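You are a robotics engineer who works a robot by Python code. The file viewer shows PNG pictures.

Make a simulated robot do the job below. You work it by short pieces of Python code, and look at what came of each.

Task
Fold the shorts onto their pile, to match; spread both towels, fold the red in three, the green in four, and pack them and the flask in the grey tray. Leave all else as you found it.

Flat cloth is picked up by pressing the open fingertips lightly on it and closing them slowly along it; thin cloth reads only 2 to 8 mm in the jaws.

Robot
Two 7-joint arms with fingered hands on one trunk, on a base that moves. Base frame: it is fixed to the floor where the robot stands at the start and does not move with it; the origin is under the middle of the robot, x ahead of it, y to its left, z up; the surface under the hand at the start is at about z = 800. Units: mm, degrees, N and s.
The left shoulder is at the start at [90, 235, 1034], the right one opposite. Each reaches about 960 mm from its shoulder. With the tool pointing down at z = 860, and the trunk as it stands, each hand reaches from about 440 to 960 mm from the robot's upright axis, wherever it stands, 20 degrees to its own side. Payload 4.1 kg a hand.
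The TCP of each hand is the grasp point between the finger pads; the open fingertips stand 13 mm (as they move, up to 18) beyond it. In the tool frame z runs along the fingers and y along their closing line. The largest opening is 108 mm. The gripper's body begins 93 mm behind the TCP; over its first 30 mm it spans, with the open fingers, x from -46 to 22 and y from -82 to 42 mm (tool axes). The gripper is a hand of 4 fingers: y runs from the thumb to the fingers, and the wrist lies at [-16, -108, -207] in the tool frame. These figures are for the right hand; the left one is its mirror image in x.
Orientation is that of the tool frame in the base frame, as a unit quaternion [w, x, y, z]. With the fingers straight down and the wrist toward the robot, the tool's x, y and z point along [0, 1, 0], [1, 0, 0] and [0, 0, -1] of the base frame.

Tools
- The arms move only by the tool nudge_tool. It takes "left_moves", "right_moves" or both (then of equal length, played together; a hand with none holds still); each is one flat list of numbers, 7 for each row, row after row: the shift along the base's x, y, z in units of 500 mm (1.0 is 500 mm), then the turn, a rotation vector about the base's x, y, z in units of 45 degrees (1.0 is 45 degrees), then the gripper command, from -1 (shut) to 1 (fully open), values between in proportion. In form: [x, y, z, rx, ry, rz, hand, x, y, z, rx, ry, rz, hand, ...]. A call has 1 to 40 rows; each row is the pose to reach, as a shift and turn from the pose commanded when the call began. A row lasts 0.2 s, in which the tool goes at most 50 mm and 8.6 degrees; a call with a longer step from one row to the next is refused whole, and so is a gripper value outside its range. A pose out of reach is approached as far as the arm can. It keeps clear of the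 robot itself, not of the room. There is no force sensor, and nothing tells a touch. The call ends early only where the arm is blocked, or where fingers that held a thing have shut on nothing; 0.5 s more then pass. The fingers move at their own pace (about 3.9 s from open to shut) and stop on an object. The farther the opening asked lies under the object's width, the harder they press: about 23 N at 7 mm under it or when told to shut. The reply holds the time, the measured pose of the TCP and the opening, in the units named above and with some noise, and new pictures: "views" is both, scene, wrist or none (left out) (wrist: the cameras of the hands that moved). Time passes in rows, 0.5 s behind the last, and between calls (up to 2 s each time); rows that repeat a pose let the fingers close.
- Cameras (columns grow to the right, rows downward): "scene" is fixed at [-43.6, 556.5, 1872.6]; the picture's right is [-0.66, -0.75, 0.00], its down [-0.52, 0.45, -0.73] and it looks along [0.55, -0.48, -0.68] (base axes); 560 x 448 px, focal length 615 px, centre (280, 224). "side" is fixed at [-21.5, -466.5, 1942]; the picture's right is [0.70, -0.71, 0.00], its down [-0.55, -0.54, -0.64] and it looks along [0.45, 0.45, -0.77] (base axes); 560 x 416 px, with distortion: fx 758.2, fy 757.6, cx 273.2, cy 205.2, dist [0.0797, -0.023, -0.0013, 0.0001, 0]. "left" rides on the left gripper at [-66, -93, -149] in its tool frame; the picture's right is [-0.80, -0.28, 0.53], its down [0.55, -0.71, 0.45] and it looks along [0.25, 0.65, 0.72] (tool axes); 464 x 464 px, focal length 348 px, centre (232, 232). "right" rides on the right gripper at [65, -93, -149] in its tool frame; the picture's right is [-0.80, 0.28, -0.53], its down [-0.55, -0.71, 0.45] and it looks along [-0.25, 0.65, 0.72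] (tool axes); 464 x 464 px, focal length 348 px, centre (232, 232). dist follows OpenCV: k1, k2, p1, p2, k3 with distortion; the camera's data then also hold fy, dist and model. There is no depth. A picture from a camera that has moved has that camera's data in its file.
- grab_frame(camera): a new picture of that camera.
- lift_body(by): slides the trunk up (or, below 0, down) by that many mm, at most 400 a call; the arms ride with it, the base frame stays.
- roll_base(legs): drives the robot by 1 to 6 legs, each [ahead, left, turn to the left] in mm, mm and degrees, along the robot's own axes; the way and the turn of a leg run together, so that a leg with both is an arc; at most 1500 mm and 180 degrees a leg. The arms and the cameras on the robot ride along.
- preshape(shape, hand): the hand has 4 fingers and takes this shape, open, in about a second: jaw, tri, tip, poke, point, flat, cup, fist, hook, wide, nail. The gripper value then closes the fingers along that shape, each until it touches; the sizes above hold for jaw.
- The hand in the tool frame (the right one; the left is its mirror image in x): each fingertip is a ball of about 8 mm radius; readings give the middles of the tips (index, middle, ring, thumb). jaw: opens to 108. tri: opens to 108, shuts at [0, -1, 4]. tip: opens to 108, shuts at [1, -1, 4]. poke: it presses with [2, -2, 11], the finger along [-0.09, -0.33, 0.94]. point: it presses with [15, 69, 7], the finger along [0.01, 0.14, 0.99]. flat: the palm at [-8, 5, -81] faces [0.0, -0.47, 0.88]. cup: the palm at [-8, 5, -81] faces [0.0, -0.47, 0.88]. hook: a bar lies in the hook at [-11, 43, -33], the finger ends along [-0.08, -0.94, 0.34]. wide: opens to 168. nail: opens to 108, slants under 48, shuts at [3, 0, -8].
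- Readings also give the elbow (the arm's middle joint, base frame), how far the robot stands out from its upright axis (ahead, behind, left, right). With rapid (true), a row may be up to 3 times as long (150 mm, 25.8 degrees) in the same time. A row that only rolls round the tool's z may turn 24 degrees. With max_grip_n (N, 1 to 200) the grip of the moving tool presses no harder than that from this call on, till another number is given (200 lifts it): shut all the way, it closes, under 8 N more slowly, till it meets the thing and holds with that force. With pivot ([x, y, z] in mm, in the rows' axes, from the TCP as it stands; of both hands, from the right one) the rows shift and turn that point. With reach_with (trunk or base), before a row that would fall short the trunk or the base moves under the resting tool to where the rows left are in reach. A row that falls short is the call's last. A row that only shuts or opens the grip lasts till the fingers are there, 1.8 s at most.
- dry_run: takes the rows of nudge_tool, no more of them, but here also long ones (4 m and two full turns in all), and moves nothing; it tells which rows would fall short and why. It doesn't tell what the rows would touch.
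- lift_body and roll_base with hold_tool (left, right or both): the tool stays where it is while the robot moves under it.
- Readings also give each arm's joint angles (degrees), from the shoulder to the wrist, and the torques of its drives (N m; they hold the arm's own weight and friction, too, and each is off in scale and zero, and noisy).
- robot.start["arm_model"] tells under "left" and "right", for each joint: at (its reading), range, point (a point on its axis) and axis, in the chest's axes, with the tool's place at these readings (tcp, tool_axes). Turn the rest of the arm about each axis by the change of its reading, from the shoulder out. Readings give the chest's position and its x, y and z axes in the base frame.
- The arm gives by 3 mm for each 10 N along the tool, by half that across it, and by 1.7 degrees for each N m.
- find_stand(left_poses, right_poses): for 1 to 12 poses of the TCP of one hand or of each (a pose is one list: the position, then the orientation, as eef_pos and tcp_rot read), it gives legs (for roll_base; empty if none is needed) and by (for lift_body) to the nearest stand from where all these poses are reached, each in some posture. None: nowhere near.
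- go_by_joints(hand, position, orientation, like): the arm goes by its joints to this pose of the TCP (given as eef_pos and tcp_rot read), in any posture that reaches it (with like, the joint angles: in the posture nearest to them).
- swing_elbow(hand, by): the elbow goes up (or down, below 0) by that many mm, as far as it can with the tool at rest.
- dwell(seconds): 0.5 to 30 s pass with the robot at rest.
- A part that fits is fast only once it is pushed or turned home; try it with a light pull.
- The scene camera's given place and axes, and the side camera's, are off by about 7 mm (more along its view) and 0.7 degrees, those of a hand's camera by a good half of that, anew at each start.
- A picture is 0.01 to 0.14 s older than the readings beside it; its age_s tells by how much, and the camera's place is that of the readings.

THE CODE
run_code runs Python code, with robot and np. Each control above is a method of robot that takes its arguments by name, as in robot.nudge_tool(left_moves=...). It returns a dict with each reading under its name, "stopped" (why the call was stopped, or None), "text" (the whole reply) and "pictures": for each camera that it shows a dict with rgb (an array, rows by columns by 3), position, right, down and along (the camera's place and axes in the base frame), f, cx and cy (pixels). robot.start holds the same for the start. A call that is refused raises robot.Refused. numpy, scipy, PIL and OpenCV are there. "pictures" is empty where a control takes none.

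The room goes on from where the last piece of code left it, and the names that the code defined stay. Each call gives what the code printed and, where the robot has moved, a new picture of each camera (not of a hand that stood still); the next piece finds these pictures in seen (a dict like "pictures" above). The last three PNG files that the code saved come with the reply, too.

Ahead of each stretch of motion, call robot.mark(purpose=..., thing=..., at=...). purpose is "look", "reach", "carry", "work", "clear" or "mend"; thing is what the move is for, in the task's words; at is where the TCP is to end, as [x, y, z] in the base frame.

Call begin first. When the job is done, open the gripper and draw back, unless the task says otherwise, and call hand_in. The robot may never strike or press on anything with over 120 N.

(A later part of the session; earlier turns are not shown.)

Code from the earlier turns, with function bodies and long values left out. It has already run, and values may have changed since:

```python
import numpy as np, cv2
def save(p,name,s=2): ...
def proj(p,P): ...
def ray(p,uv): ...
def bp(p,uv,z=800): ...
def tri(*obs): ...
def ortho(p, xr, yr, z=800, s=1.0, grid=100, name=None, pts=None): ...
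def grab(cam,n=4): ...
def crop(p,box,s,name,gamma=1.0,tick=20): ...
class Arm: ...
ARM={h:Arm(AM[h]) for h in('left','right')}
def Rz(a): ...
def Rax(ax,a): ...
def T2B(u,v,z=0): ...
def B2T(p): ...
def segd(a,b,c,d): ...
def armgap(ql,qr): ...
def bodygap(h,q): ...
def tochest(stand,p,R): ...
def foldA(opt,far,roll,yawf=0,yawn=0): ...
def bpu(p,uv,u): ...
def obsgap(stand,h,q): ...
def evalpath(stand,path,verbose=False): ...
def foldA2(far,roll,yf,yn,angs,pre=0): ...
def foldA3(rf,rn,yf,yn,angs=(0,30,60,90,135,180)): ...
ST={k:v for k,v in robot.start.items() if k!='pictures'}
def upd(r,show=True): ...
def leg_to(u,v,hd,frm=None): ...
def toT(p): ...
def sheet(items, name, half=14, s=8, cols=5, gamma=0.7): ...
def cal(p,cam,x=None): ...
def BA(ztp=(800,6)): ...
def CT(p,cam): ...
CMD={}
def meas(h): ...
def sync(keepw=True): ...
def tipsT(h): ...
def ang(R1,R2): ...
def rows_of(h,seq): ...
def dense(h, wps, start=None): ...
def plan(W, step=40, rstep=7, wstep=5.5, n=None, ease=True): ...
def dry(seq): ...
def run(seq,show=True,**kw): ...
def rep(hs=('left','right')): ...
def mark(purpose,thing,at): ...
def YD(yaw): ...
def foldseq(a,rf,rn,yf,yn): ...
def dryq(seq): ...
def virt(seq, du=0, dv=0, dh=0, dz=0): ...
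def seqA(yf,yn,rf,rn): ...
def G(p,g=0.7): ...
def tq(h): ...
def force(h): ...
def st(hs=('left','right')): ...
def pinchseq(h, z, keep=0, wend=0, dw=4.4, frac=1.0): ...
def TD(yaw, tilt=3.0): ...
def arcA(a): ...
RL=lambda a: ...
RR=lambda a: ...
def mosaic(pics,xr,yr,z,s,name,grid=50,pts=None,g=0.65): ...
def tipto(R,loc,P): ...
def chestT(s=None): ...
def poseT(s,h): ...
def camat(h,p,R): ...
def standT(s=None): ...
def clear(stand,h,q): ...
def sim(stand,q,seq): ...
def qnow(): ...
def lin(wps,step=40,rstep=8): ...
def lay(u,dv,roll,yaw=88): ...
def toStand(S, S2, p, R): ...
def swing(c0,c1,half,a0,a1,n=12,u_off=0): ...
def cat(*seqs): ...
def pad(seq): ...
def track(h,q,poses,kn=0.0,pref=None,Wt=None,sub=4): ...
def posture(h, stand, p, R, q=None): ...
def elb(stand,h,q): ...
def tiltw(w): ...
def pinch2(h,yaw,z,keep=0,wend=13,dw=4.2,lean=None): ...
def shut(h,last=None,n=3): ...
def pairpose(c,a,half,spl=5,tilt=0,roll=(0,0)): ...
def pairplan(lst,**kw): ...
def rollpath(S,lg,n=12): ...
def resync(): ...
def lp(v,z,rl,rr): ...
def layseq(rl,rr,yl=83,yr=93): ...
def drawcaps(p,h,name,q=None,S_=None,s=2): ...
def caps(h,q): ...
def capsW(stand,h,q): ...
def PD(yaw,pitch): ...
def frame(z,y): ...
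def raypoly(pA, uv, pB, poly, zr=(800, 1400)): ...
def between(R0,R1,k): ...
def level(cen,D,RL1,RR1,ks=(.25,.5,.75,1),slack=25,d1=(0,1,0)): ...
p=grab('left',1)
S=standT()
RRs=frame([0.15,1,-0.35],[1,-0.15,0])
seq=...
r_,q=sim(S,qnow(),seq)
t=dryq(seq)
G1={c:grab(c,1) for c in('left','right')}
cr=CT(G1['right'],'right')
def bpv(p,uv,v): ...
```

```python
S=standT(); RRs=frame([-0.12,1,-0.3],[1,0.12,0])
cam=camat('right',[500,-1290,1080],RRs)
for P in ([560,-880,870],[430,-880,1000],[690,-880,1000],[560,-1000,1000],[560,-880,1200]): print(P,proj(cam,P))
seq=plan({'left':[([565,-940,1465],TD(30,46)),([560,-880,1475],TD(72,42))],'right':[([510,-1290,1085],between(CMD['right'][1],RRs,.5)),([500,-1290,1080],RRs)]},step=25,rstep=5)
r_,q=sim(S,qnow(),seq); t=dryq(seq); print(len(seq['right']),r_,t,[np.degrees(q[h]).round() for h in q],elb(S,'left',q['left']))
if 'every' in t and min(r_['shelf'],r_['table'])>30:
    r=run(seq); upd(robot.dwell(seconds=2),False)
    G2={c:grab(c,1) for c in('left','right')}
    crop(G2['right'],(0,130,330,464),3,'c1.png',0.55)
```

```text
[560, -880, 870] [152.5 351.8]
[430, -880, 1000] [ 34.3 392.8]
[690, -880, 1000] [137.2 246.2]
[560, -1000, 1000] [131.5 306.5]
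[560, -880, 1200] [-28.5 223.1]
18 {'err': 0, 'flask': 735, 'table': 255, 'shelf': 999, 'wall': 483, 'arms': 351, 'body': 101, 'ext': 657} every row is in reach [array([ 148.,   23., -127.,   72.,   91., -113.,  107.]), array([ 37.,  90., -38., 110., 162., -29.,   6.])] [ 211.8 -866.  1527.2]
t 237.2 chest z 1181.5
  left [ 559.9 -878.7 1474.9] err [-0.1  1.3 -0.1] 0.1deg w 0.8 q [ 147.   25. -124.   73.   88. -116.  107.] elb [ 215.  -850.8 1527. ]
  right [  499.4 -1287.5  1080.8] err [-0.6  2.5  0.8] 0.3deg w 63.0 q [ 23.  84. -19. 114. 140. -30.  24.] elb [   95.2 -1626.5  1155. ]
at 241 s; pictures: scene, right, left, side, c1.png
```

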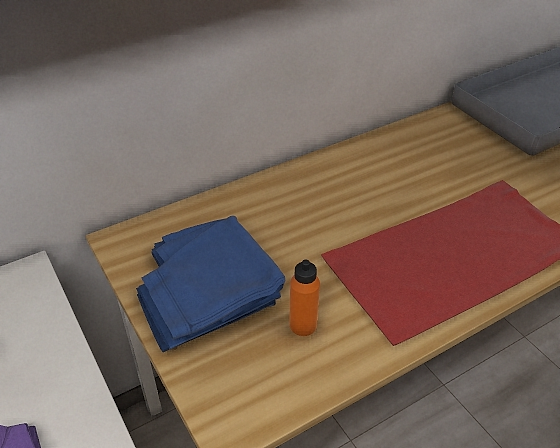

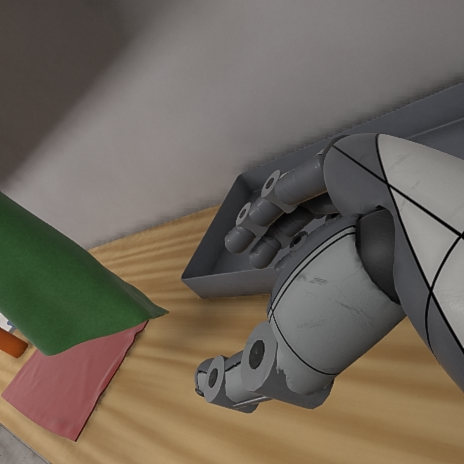

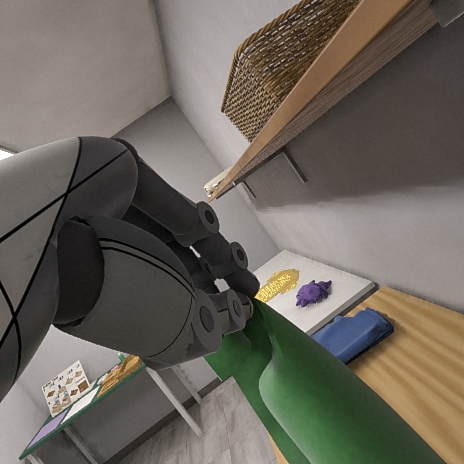

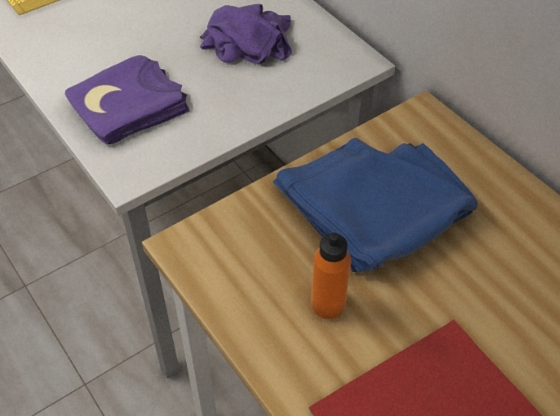

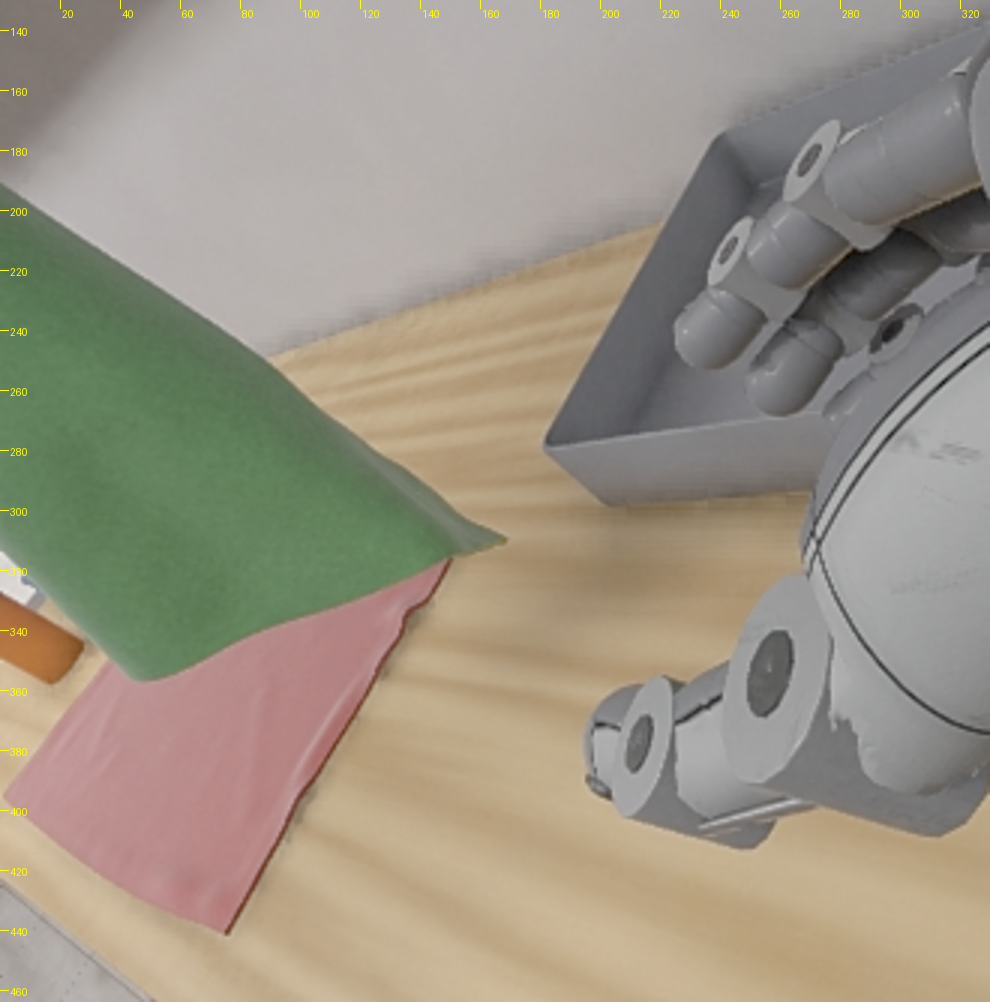

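```python
import inspect
rep()
print(standT())
G3={c:grab(c,2) for c in ['scene','left','right']}
from PIL import Image
for c in G3:
    im=Image.fromarray(G3[c]['rgb'].astype(np.uint8)); im=im.resize((im.width*2,im.height*2),Image.LANCZOS); im.save(f'/tmp/g3_{c}.png')
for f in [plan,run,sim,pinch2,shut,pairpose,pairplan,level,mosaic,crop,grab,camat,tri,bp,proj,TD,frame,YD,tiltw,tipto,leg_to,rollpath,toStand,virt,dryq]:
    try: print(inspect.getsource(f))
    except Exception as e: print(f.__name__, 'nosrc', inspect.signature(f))
```

```text
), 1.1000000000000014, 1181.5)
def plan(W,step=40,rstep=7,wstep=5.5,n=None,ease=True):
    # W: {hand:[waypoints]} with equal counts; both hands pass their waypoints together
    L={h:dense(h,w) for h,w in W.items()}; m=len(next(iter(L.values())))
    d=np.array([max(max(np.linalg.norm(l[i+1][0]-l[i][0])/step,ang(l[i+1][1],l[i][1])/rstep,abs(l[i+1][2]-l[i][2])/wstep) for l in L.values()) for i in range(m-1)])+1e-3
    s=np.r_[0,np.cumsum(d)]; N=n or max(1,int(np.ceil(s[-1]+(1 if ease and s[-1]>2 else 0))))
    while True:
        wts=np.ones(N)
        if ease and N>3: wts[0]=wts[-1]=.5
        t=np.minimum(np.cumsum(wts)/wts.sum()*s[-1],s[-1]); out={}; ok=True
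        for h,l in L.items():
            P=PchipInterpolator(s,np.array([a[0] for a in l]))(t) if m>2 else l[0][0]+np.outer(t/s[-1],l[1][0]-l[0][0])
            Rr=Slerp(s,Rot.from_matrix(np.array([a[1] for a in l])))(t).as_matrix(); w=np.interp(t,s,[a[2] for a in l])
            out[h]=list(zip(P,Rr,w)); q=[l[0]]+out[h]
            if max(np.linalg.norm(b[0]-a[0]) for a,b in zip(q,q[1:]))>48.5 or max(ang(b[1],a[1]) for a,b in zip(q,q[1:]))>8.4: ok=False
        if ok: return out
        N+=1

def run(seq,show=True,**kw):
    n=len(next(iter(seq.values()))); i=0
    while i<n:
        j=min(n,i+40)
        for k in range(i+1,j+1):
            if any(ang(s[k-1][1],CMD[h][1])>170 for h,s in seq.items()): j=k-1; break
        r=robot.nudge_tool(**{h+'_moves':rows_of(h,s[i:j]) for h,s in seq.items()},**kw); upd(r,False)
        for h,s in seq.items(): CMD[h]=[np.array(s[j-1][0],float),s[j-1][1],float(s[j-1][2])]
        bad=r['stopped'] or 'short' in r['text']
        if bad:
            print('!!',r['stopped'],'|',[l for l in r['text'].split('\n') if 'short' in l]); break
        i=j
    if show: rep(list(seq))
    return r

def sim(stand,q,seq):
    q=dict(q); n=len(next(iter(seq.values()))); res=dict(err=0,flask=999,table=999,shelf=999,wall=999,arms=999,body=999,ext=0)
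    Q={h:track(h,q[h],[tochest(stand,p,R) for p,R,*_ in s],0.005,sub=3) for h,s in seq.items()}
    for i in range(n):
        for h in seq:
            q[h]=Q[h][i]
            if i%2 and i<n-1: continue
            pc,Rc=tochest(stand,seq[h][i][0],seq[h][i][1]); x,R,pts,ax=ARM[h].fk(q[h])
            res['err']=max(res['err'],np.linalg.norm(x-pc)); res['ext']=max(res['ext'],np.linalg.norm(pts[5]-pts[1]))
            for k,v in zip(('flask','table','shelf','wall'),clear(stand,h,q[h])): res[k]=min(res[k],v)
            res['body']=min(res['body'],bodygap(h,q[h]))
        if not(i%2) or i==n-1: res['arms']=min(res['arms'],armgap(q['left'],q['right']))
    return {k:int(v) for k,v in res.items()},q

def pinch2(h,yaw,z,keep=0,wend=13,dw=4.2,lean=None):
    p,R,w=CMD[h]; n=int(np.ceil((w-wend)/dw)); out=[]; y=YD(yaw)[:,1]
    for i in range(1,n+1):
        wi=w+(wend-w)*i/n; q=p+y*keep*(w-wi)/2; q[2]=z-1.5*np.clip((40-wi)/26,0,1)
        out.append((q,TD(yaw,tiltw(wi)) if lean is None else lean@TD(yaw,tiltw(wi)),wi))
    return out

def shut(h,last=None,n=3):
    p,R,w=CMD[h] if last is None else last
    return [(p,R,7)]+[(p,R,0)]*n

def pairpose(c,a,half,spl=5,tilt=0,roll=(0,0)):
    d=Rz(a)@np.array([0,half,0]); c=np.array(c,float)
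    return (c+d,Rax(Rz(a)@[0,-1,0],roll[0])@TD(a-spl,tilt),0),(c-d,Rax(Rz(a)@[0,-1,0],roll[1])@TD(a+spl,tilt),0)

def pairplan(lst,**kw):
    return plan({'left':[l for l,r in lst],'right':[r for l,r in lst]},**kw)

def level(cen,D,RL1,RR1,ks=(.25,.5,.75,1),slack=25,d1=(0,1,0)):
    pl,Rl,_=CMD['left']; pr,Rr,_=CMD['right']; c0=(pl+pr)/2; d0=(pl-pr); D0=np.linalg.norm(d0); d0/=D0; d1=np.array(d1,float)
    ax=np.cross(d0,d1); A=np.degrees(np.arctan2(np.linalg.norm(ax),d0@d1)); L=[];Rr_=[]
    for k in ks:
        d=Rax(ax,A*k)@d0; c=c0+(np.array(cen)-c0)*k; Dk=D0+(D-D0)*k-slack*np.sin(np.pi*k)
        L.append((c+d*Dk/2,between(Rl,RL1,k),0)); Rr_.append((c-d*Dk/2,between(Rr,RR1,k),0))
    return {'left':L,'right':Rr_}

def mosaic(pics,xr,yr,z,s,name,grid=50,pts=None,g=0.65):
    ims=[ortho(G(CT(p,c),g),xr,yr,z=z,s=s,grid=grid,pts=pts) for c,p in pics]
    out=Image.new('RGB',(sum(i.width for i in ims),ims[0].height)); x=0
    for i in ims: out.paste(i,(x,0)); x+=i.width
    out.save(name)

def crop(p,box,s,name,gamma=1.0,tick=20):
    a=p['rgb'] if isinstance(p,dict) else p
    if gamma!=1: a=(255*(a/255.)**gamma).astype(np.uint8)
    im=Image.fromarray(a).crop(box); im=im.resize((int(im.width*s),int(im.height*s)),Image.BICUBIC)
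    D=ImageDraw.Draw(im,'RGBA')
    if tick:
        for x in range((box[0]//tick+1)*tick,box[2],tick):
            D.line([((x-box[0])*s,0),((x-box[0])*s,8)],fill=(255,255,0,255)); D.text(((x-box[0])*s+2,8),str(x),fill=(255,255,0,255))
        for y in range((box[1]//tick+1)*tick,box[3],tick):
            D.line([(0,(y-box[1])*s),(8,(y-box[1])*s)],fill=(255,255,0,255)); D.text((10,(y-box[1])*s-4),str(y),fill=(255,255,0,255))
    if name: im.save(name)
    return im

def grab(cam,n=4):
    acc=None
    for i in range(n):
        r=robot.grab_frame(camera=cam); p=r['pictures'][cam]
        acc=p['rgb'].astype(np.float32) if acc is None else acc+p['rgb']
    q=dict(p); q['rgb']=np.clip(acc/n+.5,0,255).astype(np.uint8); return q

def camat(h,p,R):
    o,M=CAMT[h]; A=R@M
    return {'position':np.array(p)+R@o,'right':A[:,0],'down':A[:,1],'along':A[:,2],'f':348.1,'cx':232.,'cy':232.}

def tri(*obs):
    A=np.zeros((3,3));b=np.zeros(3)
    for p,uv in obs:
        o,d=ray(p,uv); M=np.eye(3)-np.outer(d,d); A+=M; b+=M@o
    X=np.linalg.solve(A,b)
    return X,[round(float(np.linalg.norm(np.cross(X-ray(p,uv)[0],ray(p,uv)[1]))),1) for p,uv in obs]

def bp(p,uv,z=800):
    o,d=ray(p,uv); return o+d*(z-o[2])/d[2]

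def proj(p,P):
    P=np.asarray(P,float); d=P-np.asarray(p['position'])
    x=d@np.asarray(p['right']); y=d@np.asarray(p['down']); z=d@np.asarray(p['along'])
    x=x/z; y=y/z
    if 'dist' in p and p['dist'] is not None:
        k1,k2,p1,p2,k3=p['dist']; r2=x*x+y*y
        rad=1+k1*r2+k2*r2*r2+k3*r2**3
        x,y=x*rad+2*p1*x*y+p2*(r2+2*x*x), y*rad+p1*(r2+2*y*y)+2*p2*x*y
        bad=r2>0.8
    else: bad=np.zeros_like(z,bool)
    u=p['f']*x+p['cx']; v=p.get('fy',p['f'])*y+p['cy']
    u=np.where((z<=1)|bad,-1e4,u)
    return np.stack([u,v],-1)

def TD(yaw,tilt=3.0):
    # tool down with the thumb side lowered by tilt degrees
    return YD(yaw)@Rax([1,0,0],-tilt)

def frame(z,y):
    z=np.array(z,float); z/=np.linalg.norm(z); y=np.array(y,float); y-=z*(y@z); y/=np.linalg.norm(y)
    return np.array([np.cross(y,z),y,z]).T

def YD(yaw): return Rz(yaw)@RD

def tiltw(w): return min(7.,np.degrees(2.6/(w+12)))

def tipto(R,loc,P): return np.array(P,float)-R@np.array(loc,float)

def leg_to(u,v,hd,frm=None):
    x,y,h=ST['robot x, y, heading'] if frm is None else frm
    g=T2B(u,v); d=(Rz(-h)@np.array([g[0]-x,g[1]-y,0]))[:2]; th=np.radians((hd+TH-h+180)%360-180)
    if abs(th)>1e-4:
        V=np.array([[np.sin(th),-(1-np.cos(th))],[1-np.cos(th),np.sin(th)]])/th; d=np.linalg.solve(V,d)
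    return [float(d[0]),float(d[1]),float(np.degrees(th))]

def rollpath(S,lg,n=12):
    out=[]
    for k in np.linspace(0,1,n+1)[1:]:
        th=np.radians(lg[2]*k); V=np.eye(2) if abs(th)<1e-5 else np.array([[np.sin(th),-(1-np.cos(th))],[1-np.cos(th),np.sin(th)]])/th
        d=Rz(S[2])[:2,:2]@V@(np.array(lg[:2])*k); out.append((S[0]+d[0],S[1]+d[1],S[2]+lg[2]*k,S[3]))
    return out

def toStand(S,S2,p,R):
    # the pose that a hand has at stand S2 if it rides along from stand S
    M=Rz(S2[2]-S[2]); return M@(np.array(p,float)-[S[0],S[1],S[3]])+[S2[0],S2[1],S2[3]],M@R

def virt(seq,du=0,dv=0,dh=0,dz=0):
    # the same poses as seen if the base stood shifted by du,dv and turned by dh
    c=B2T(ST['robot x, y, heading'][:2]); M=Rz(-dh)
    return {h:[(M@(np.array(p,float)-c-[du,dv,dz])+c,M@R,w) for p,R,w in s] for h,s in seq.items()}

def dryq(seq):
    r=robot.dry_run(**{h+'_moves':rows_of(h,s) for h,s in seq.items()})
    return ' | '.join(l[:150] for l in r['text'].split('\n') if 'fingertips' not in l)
at 244 s; pictures: g3_scene.png, g3_left.png, g3_right.png
```

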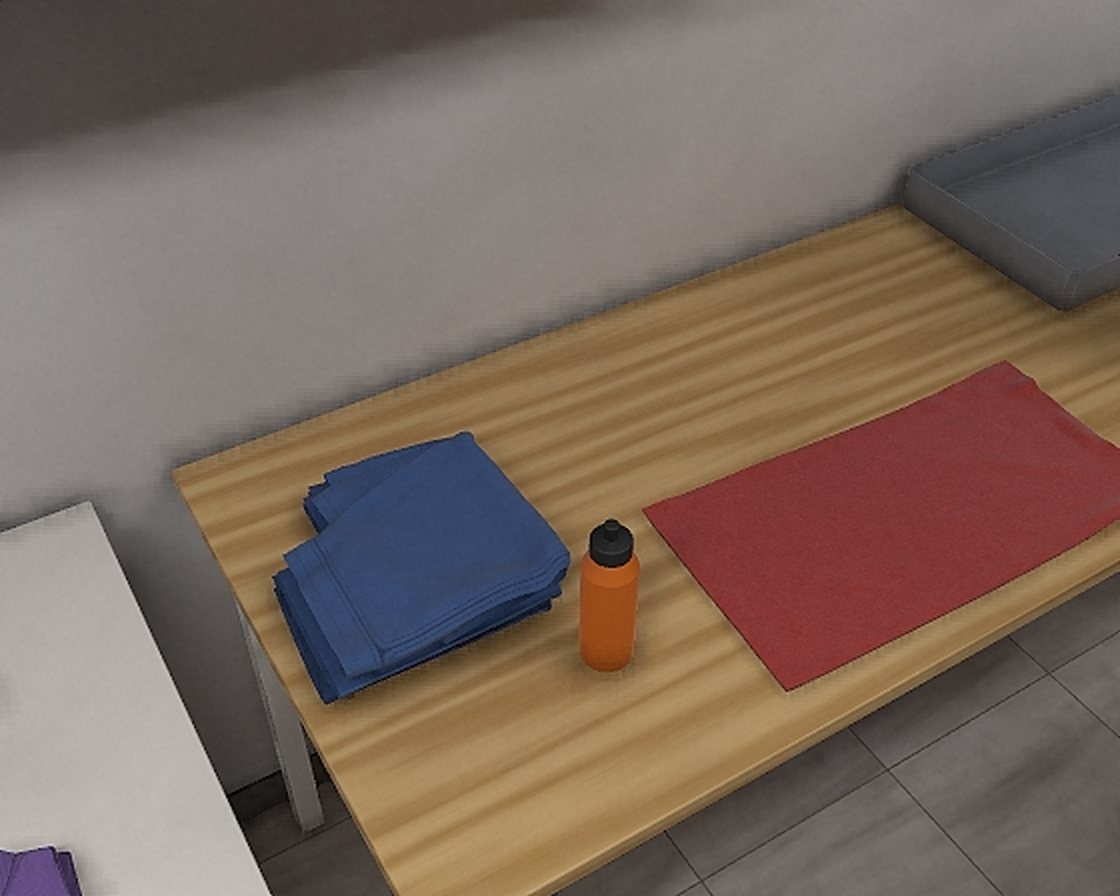

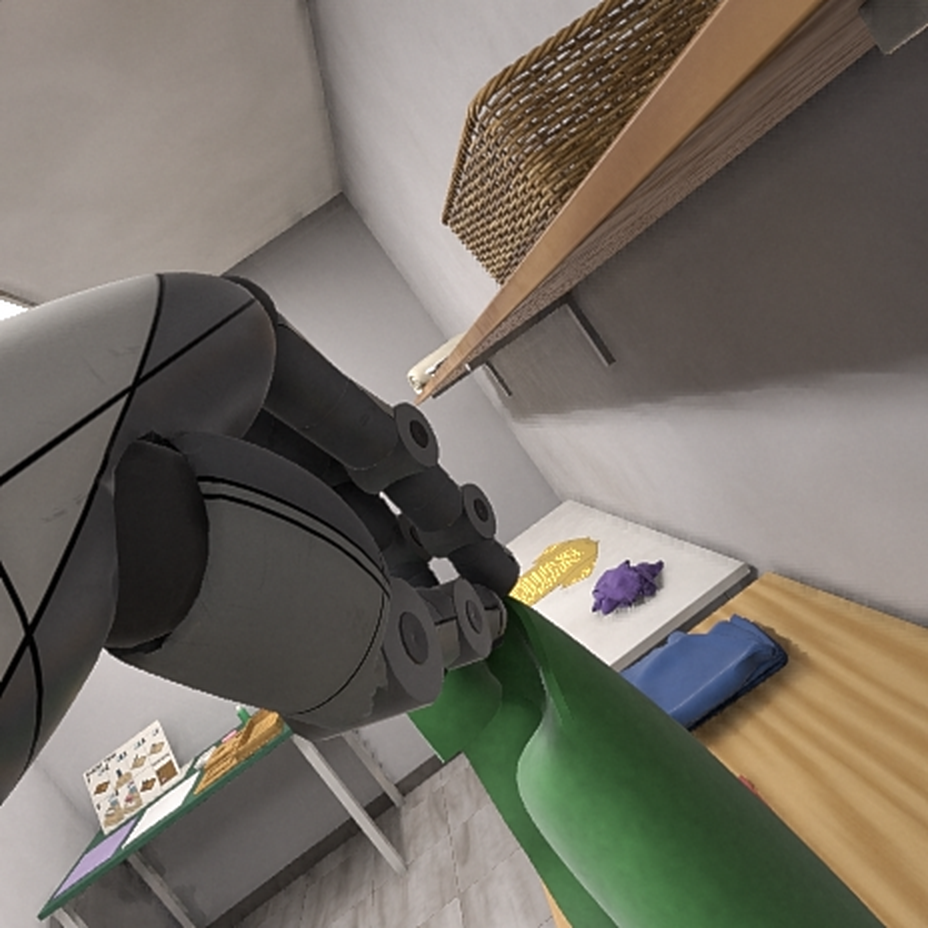

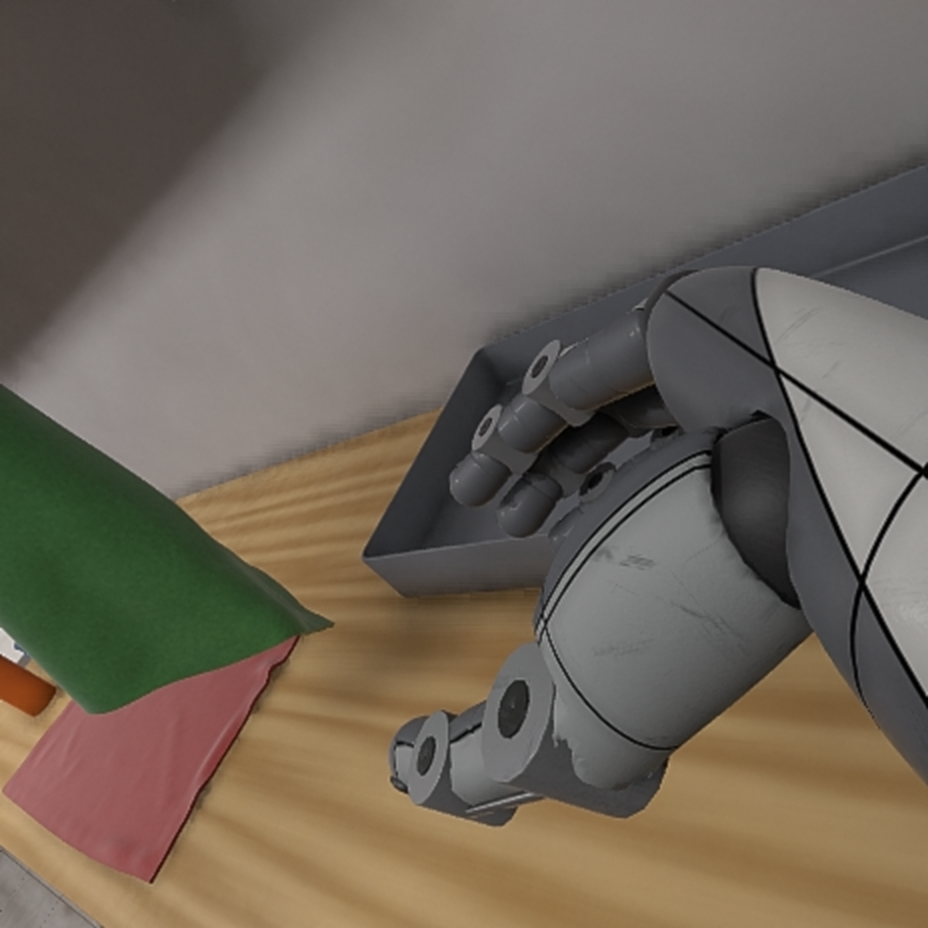

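```python
rep()
print(standT())
S=CT(G3['scene'],'scene')
for u in (450,550,650):
  for v in (-700,-600,-500,-400,-300):
    print(u,v,[tuple(np.round(proj(S,[u,v,z])).astype(int)) for z in (880,1000,1100,1200,1400)])
print(robot.start['arm_model']['left']['joints'] if 'joints' in robot.start['arm_model']['left'] else robot.start['arm_model']['left'])
print(robot.start['text'][:1500])
```

```text
t 239.6 chest z 1181.5
  left [ 560.  -878.7 1474.8] err [ 0.   1.3 -0.2] 0.1deg w 0.8 q [ 147.   25. -124.   73.   88. -116.  107.] elb [ 215.  -850.8 1527. ]
  right [  499.4 -1287.6  1080.8] err [-0.6  2.4  0.8] 0.3deg w 63.0 q [ 23.  84. -19. 114. 140. -30.  24.] elb [   95.2 -1626.5  1155. ]
(np.float64(-84.19865893689315), np.float64(-1019.5081784042875), 1.1000000000000014, 1181.5)
450 -700 [(np.int64(586), np.int64(203)), (np.int64(604), np.int64(164)), (np.int64(620), np.int64(127)), (np.int64(638), np.int64(87)), (np.int64(680), np.int64(-7))]
450 -600 [(np.int64(559), np.int64(217)), (np.int64(575), np.int64(178)), (np.int64(590), np.int64(141)), (np.int64(607), np.int64(101)), (np.int64(646), np.int64(5))]
450 -500 [(np.int64(530), np.int64(232)), (np.int64(544), np.int64(193)), (np.int64(558), np.int64(156)), (np.int64(574), np.int64(115)), (np.int64(611), np.int64(17))]
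450 -400 [(np.int64(499), np.int64(248)), (np.int64(512), np.int64(208)), (np.int64(525), np.int64(171)), (np.int64(539), np.int64(130)), (np.int64(572), np.int64(31))]
450 -300 [(np.int64(466), np.int64(265)), (np.int64(478), np.int64(225)), (np.int64(489), np.int64(188)), (np.int64(501), np.int64(146)), (np.int64(531), np.int64(45))]
550 -700 [(np.int64(554), np.int64(181)), (np.int64(569), np.int64(142)), (np.int64(582), np.int64(107)), (np.int64(598), np.int64(67)), (np.int64(633), np.int64(-24))]
550 -600 [(np.int64(526), np.int64(194)), (np.int64(540), np.int64(155)), (np.int64(553), np.int64(119)), (np.int64(567), np.int64(79)), (np.int64(600), np.int64(-14))]
550 -500 [(np.int64(498), np.int64(208)), (np.int64(510), np.int64(169)), (np.int64(522), np.int64(132)), (np.int64(534), np.int64(92)), (np.int64(564), np.int64(-2))]
550 -400 [(np.int64(467), np.int64(223)), (np.int64(478), np.int64(183)), (np.int64(488), np.int64(147)), (np.int64(500), np.int64(106)), (np.int64(527), np.int64(10))]
550 -300 [(np.int64(435), np.int64(238)), (np.int64(445), np.int64(198)), (np.int64(453), np.int64(161)), (np.int64(463), np.int64(120)), (np.int64(486), np.int64(22))]
650 -700 [(np.int64(524), np.int64(161)), (np.int64(536), np.int64(123)), (np.int64(548), np.int64(88)), (np.int64(561), np.int64(49)), (np.int64(590), np.int64(-40))]
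650 -600 [(np.int64(497), np.int64(173)), (np.int64(508), np.int64(135)), (np.int64(519), np.int64(99)), (np.int64(531), np.int64(60)), (np.int64(558), np.int64(-30))]
650 -500 [(np.int64(468), np.int64(186)), (np.int64(479), np.int64(147)), (np.int64(488), np.int64(111)), (np.int64(498), np.int64(72)), (np.int64(523), np.int64(-20))]
650 -400 [(np.int64(438), np.int64(199)), (np.int64(447), np.int64(160)), (np.int64(456), np.int64(124)), (np.int64(465), np.int64(84)), (np.int64(486), np.int64(-9))]
650 -300 [(np.int64(407), np.int64(213)), (np.int64(414), np.int64(174)), (np.int64(421), np.int64(138)), (np.int64(429), np.int64(97)), (np.int64(446), np.int64(2))]
{'at': [67.69, 69.41, -35.66, 123.24, 70.75, -96.2, 62.07], 'range': [[-66.0, 170.0], [-23.0, 147.0], [-147.0, 147.0], [2.0, 144.0], [-164.0, 164.0], [-115.0, 115.0], [-172.0, 172.0]], 'point': [[66.1, 165.8, 0.5], [86.1, 235.4, 13.5], [151.2, 330.1, 15.0], [326.2, 534.7, 32.8], [385.8, 454.7, 79.7], [499.5, 287.7, 197.3], [532.9, 287.7, 153.6]], 'axis': [[0.0011, -0.9554, -0.2954], [0.3761, -0.2733, 0.8854], [-0.5667, -0.8238, -0.0135], [0.3763, -0.2442, -0.8937], [-0.3025, 0.8794, -0.3676], [-0.7027, -0.4663, -0.5374], [-0.6075, 0.0002, 0.7943]], 'slides': [False, False, False, False, False, False, False], 'tcp': [609.2, 271.5, -8.9], 'tool_axes': [[0.002, 1.0, 0.0013], [1.0, -0.002, 0.0072], [0.0072, 0.0013, -1.0]]}
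t: 0.0
left_eef_pos: [617.0, 271.3, 1007.4]
left_tcp_rot: [-0.001, 0.708, 0.707, 0.001]
left_grip_width: 107.7
left_shape: jaw
left_fingertips: [[-9.2, 61.6, 4.0], [10.0, 62.2, 4.1], [27.3, 60.7, 0.3], [7.6, -61.0, 1.9]]
left_joint angles: [67.7, 69.4, -35.7, 123.2, 70.7, -96.2, 62.1]
left_joint torques: [16.82, 6.63, 8.61, -1.42, -1.31, 0.33, -0.08]
left_elbow: [330.0, 535.0, 1053.0]
right_eef_pos: [590.0, -325.8, 1102.7]
right_tcp_rot: [-0.001, 0.707, 0.707, -0.001]
right_grip_width: 107.9
right_shape: jaw
right_fingertips: [[8.9, 61.3, 4.5], [-10.4, 62.0, 4.3], [-28.9, 62.0, 0.1], [-6.8, -61.5, 2.4]]
right_joint angles: [76.5, 78.5, -32.7, 117.5, 83.9, -98.4, 54.7]
right_joint torques: [18.4, 6.94, 8.25, -1.04, -1.46, 0.53, 0.15]
right_elbow: [291.0, -553.0, 1115.0]
trunk travel left (down, up): [-528.0, 412.0]
robot x, y, heading: [-1.6, 1.2, 0.2]
stands out: [700.0, 290.0, 610.0, 630.0]
chest position: [4.0, -0.2, 1021.2]
chest axes: [[1.0, 0.0001, -0.0039], [-0.0001, 1.0, 0.0002], [0.0039, -0.0002, 1.0]]
at 244 s; pictures: none, as the robot has not moved
```

```python
seq=plan({'left':[([580,-520,1475],TD(82,42),0)]},step=35)
print(len(seq['left']),dryq(seq))
r,q=sim(standT(),qnow(),seq); print(r,np.degrees(q['left']).round(),elb(standT(),'left',q['left']))
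p,R,_=seq['left'][-1]; print('wrist',p+R@[16,-108,-207],'cam',camat('left',p,R))
```

```text
12 every row is in reach
{'err': 0, 'flask': 795, 'table': 364, 'shelf': 999, 'wall': 432, 'arms': 354, 'body': 109, 'ext': 652} [ 143.   54. -141.   78.   70.  -99.  100.] [ 202.8 -652.4 1511.3]
wrist [ 533.7 -734.4 1556.6] cam {'position': array([ 624.2, -693.5, 1524.3]), 'right': array([ 0.8,  0. , -0.6]), 'down': array([-0.6, -0.1, -0.8]), 'along': array([-0.1,  1. , -0.1]), 'f': 348.1, 'cx': 232.0, 'cy': 232.0}
at 244 s; pictures: scene, side
```

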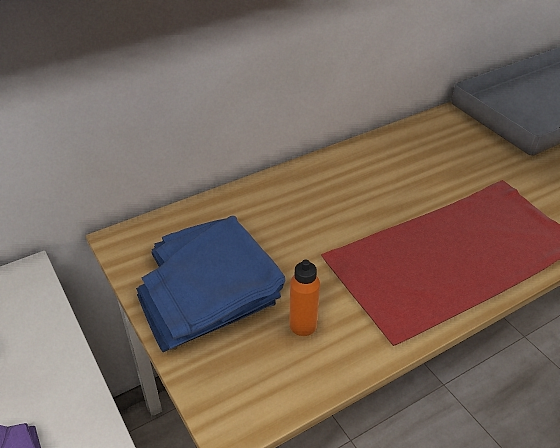

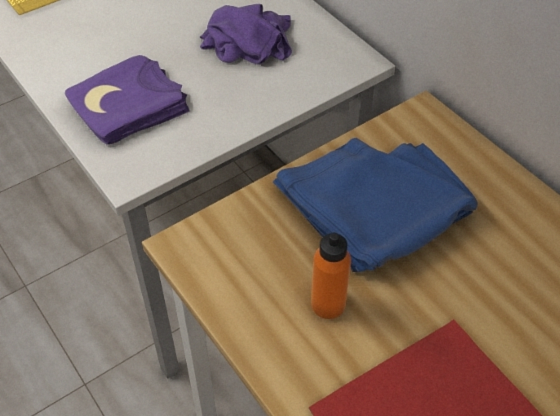

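```python
seq=plan({'left':[([590,-460,1475],TD(84,42),0)]},step=33)
print(len(seq['left']),dryq(seq))
mark('carry','green towel',[590,-460,1475])
r=run(seq)
G4={c:grab(c,3) for c in ['scene','left','right']}
crop(G4['scene'],(400,0,560,260),4,'/tmp/a.png',gamma=0.65)
crop(G4['right'],(0,130,260,464),3,'/tmp/b.png',gamma=0.65)
```

```text
14 every row is in reach
t 247.0 chest z 1181.1
  left [ 590.2 -457.9 1475.2] err [0.2 2.1 0.2] 0.2deg w 0.8 q [ 134.   60. -130.   70.   58. -100.   93.] elb [ 219.  -609.6 1473. ]
at 252 s; pictures: scene, left, side, a.png, b.png
```

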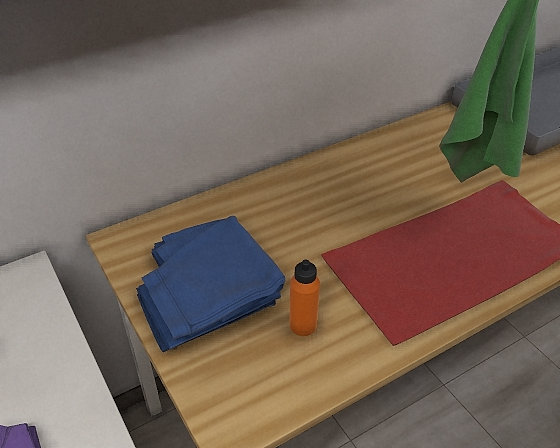

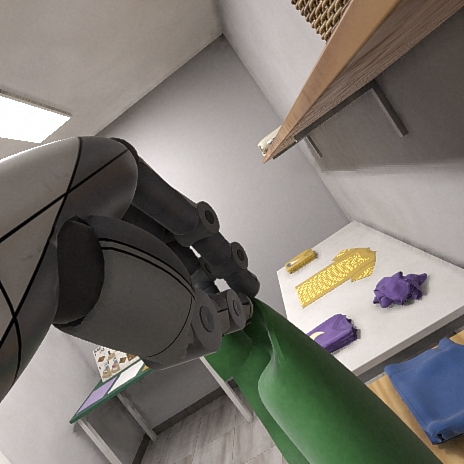

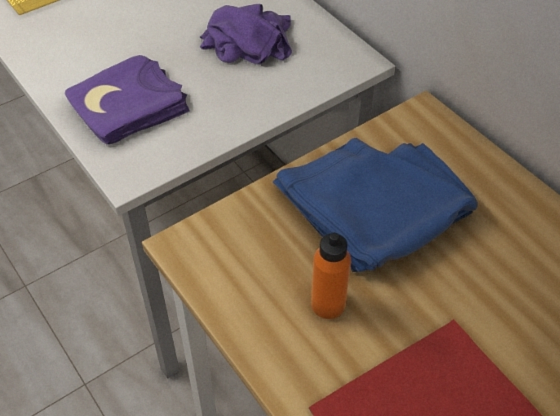

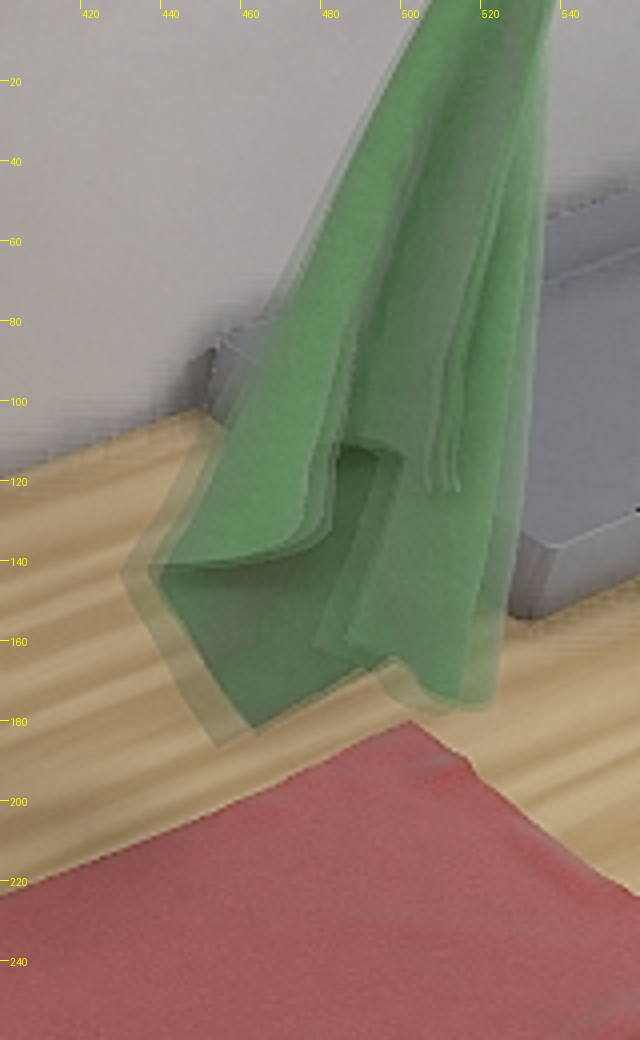

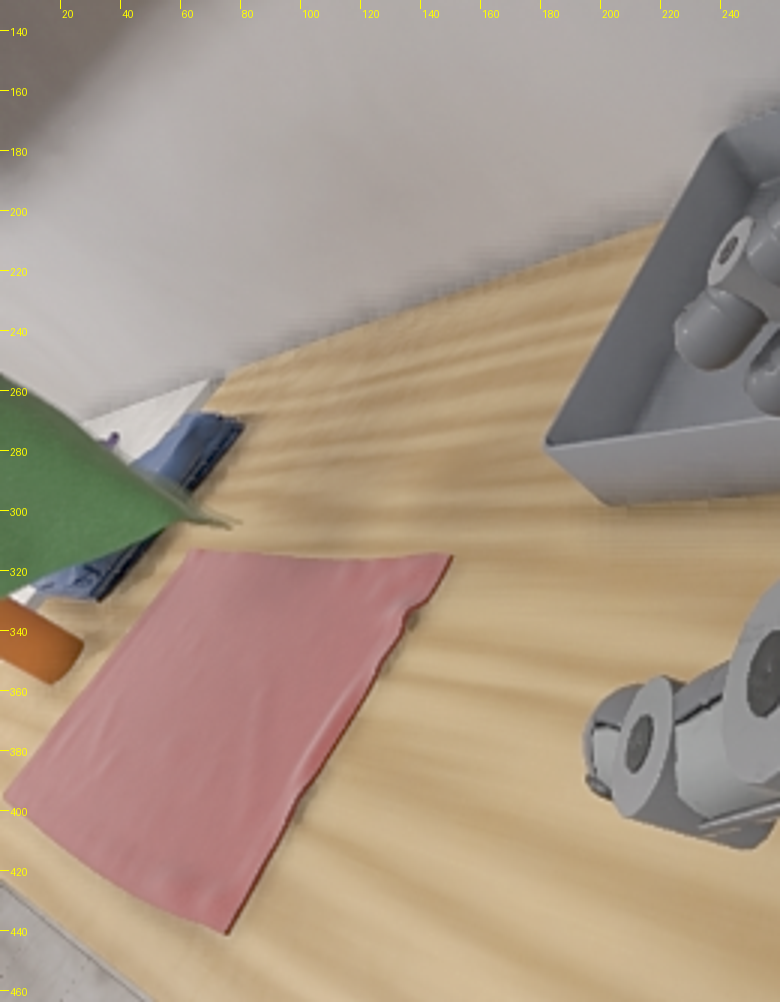

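```python
fr=[robot.grab_frame(camera='scene')['pictures']['scene'] for i in range(8)]
for a,b in zip(fr,fr[1:]): print(np.abs(a['rgb'][0:200,430:550].astype(float)-b['rgb'][0:200,430:550]).mean().round(2),end=' ')
G4={c:grab(c,3) for c in ['scene','left','right']}
crop(G4['scene'],(420,0,560,200),5.5,'/tmp/a.png',gamma=0.6)
crop(G4['right'],(0,230,160,380),5,'/tmp/b.png',gamma=0.65)
```

```text
4.58 3.07 3.93 3.15 2.64 1.82 1.8
at 257 s; pictures: a.png, b.png
```

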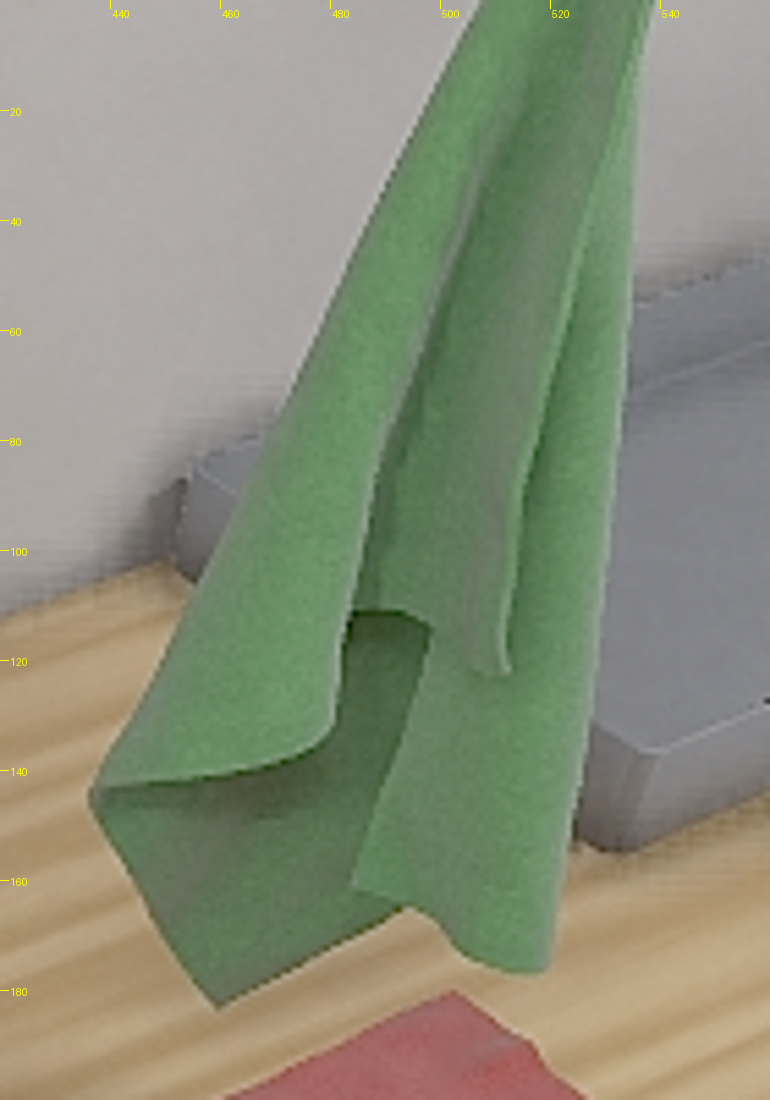

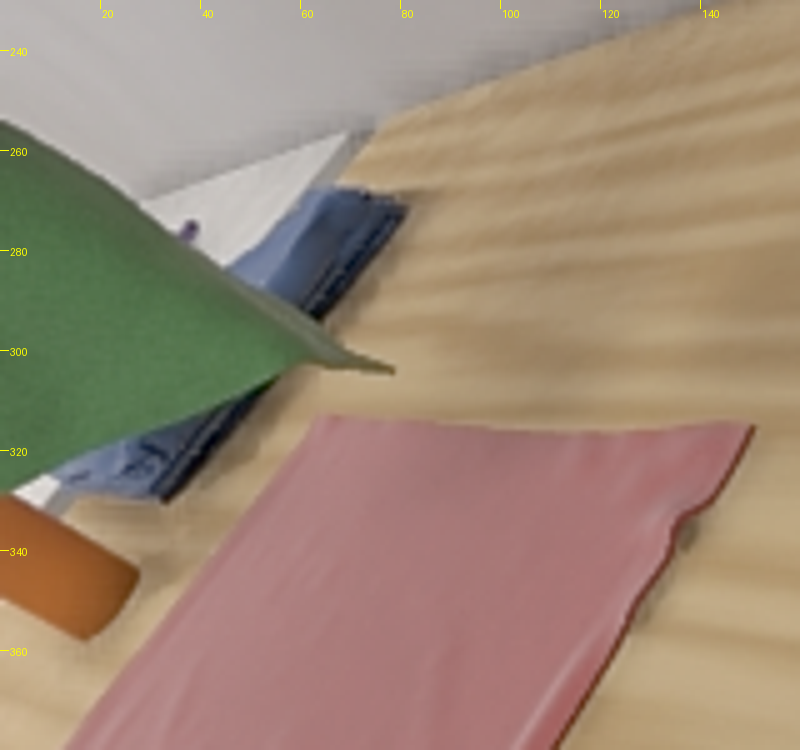

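```python
S4=CT(G4['scene'],'scene'); R4=CT(G4['right'],'right')
C,e=tri((S4,(459.5,183)),(R4,(79,304))); P=meas('left')[0]; print('C',C,e,np.linalg.norm(C-P))
for n,uv in dict(B=(484,161),D=(512.5,122.5),foldL=(436,144),foldR=(519,176),fL2=(480,132),mid=(497,113)).items():
    print(n)
    for v in (-500,-460,-420,-380,-340):
        X=bpv(S4,uv,v); print('   ',X.round(),np.linalg.norm(X-P).round())
crop(G4['left'],(180,280,464,464),3,'/tmp/a.png',gamma=0.6)
```

```text
C [ 656.5 -470.9  898.3] [1.0, 1.0] 580.8666129763661
B
    [ 624. -500.  975.] 503.0
    [ 595. -460. 1009.] 466.0
    [ 566. -420. 1044.] 434.0
    [ 536. -380. 1078.] 408.0
    [ 507. -340. 1113.] 390.0
D
    [ 579. -500. 1109.] 368.0
    [ 552. -460. 1139.] 339.0
    [ 524. -420. 1168.] 317.0
    [ 497. -380. 1197.] 303.0
    [ 469. -340. 1227.] 301.0
foldL
    [ 782. -500.  929.] 581.0
    [ 747. -460.  965.] 534.0
    [ 711. -420. 1001.] 491.0
    [ 676. -380. 1038.] 453.0
    [ 641. -340. 1074.] 421.0
foldR
    [ 522. -500.  998.] 484.0
    [ 497. -460. 1031.] 454.0
    [ 472. -420. 1065.] 429.0
    [ 446. -380. 1098.] 411.0
    [ 421. -340. 1132.] 400.0
fL2
    [ 657. -500. 1039.] 443.0
    [ 626. -460. 1071.] 406.0
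    [ 596. -420. 1103.] 374.0
    [ 565. -380. 1135.] 350.0
    [ 535. -340. 1167.] 334.0
mid
    [ 625. -500. 1109.] 370.0
    [ 596. -460. 1138.] 337.0
    [ 567. -420. 1167.] 311.0
    [ 537. -380. 1197.] 294.0
    [ 508. -340. 1226.] 288.0
at 257 s; pictures: a.png
```

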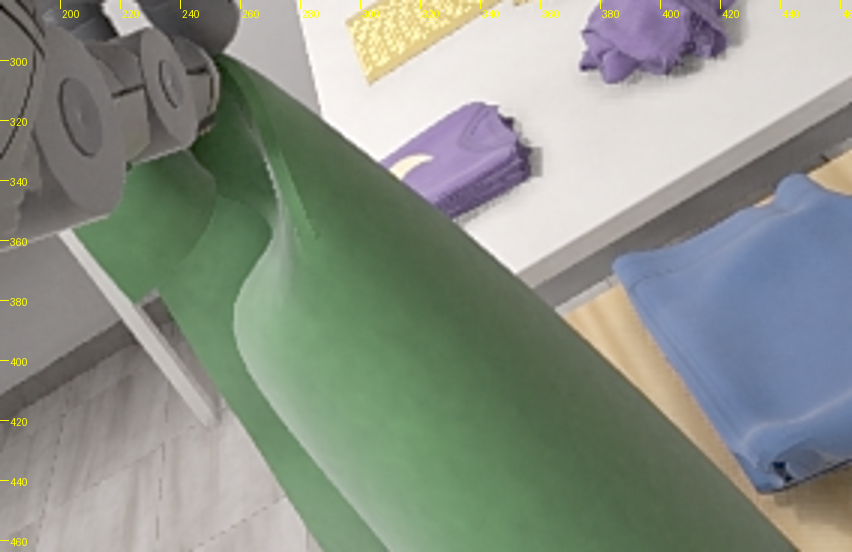

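```python
S0=standT(); q0=qnow()
def rollsim(S0,q0,S1,hold=('left',)):
    x,y,h=ST['robot x, y, heading']; lg=leg_to(*S1[:3]); q=dict(q0); err=0
    for S in rollpath(S0,lg):
        for hd in hold:
            pc,Rc=tochest(S,CMD[hd][0],CMD[hd][1]); q[hd]=track(hd,q[hd],[(pc,Rc)],0.005,sub=6)[-1]
            x,R,_,_=ARM[hd].fk(q[hd]); err=max(err,np.linalg.norm(x-pc),ang(R,Rc))
    return lg,q,err
for S1 in [(-60,-800,25,1181),(-80,-760,20,1181),(-100,-720,20,1181),(-100,-700,15,1181)]:
    lg,q,err=rollsim(S0,q0,S1); print(S1,np.round(lg),round(err,1),np.degrees(q['left']).round(),elb(S1,'left',q['left']).round())
    pr,Rr=toStand(S0,S1,*CMD['right'][:2]); save=CMD['right']; CMD['right']=[pr,Rr,63]
    s1=plan({'right':[([545,-720,930],between(Rr,TD(25,1.5),.7),95),([537,-640,840],TD(25,1.5),100),([537,-640,813],None,100),([527,-1065,813],None,100),([500,-1040,900],None,80),([400,-700,1100],frame([1,.35,-.15],[.35,-1,0]),50),([440,-470,1170],frame([1,.25,-.0],[.25,-1,0]),45),([560,-440,1170],None,45)]})
    CMD['right']=save
    r,q2=sim(S1,q,s1); print('   ',pr.round(),r,np.degrees(q2['right']).round(),elb(S1,'right',q2['right']).round())
```

```text
(-60, -800, 25, 1181) [ 74. 210.  24.] 0.0 [ 132.    5. -114.   29.   70. -105.   83.] [ 251. -595. 1411.]
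    [ 584. -811. 1080.] {'err': 340, 'flask': 422, 'table': -54, 'shelf': 999, 'wall': 402, 'arms': 96, 'body': -18, 'ext': 628} [  63.  -18.  -34.   57.  -66. -107.  161.] [ 297. -685. 1015.]
(-80, -760, 20, 1181) [ 52. 256.  19.] 4.5 [ 134.    2. -135.   25.   90. -103.   83.] [ 247. -597. 1406.]
    [ 560. -827. 1080.] {'err': 529, 'flask': 648, 'table': 65, 'shelf': 999, 'wall': 429, 'arms': 131, 'body': 161, 'ext': 485} [ -64.  129.  102.  142.   38. -113.  170.] [  291. -1201.  1372.]
(-100, -720, 20, 1181) [ 39. 299.  19.] 31.3 [ 134.   -1. -133.   23.   90. -106.   83.] [ 227. -577. 1396.]
    [ 540. -787. 1080.] {'err': 583, 'flask': 648, 'table': 65, 'shelf': 999, 'wall': 448, 'arms': 215, 'body': 268, 'ext': 487} [ 167.  111. -145.  142.   28.  -90.  170.] [  196. -1247.  1323.]
(-100, -700, 15, 1181) [ 29. 319.  14.] 22.5 [ 136.    4. -134.   33.   91. -108.   89.] [ 229. -560. 1426.]
    [ 532. -822. 1080.] {'err': 506, 'flask': 648, 'table': 65, 'shelf': 999, 'wall': 457, 'arms': 137, 'body': 141, 'ext': 488} [ -64.  132.  105.  142.   40. -113.  170.] [  243. -1157.  1379.]
at 257 s; pictures: none, as the robot has not moved
```

```python
def segsim(S,q,h,start,segs,**kw):
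    save=CMD[h]; CMD[h]=list(start)
    try:
        for sg in segs:
            s=plan({h:sg},**kw); r,q=sim(S,q,s); CMD[h]=list(s[h][-1])
            print('    ',len(s[h]),{k:r[k] for k in('err','table','arms','body','flask','ext')},np.degrees(q[h]).round(),elb(S,h,q[h]).round())
    finally: CMD[h]=save
    return q
for S1 in [(-60,-800,15,1181),(-80,-760,10,1181),(-84,-750,1,1181)]:
    lg,q,err=rollsim(S0,q0,S1); print(S1,np.round(lg),round(err,1),np.degrees(q['left']).round(),elb(S1,'left',q['left']).round())
    pr,Rr=toStand(S0,S1,*CMD['right'][:2])
    segsim(S1,q,'right',[pr,Rr,63],[[([545,-720,930],between(Rr,TD(35,1.5),.7),95),([537,-640,840],TD(35,1.5),100),([537,-640,813],None,100)],[([527,-1065,813],None,100)],
       [([500,-1040,900],None,80),([430,-700,1080],frame([1,.9,-.5],[.9,-1,0]),50),([440,-510,1170],frame([1,.6,-.2],[.6,-1,0]),45)],[([560,-440,1170],None,45)]])
```

```text
(-60, -800, 15, 1181) [ 55. 214.  14.] 0.0 [ 135.   25. -117.   58.   72. -113.   97.] [ 247. -538. 1476.]
     13 {'err': 0, 'table': 65, 'arms': 324, 'body': 267, 'flask': 643, 'ext': 496} [ 61.  36. -82. 109.  26. -67.  78.] [  440. -1057.  1051.]
     12 {'err': 0, 'table': 65, 'arms': 352, 'body': 261, 'flask': 662, 'ext': 485} [ 34.  93. -77. 123.  18. -22.  69.] [  249. -1354.  1201.]
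     25 {'err': 109, 'table': -59, 'arms': 87, 'body': -52, 'flask': 597, 'ext': 497} [  51.  -21.  -51.   93.  -59. -113.  137.] [ 264. -757.  958.]
     5 {'err': 0, 'table': 90, 'arms': 97, 'body': 97, 'flask': 494, 'ext': 600} [ 63. -20. -41.  68. -48. -98. 150.] [ 298. -737. 1016.]
(-80, -760, 10, 1181) [ 29. 258.   9.] 0.0 [ 136.   23. -123.   55.   78. -113.   97.] [ 247. -536. 1476.]
     13 {'err': 0, 'table': 65, 'arms': 326, 'body': 281, 'flask': 643, 'ext': 511} [ 62.  35. -82. 106.  28. -62.  73.] [  400. -1053.  1056.]
     12 {'err': 0, 'table': 65, 'arms': 350, 'body': 280, 'flask': 662, 'ext': 501} [ 44.  89. -83. 117.  34. -20.  52.] [  214. -1324.  1194.]
     25 {'err': 120, 'table': -52, 'arms': 85, 'body': -47, 'flask': 596, 'ext': 482} [  49.  -21.  -51.   96.  -58. -109.  135.] [ 239. -750.  947.]
     5 {'err': 0, 'table': 81, 'arms': 95, 'body': 89, 'flask': 492, 'ext': 592} [ 62. -21. -41.  70. -48. -95. 148.] [ 276. -729. 1008.]
(-84, -750, 1, 1181) [  5. 269.  -0.] 0.0 [ 142.   32. -134.   68.   84. -113.  104.] [ 245. -525. 1510.]
     14 {'err': 0, 'table': 65, 'arms': 330, 'body': 283, 'flask': 643, 'ext': 545} [ 68.  26. -87.  99.  32. -57.  70.] [  368. -1045.  1070.]
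     12 {'err': 0, 'table': 65, 'arms': 353, 'body': 282, 'flask': 662, 'ext': 536} [ 59.  78. -92. 112.  45. -22.  42.] [  198. -1318.  1180.]
     25 {'err': 36, 'table': -39, 'arms': 80, 'body': 8, 'flask': 602, 'ext': 502} [  56.  -21.  -59.   94.  -46. -112.  143.] [ 252. -778.  978.]
     5 {'err': 0, 'table': 108, 'arms': 91, 'body': 110, 'flask': 502, 'ext': 616} [ 72. -21. -54.  66. -31. -97. 158.] [ 285. -756. 1052.]
at 257 s; pictures: none, as the robot has not moved
```

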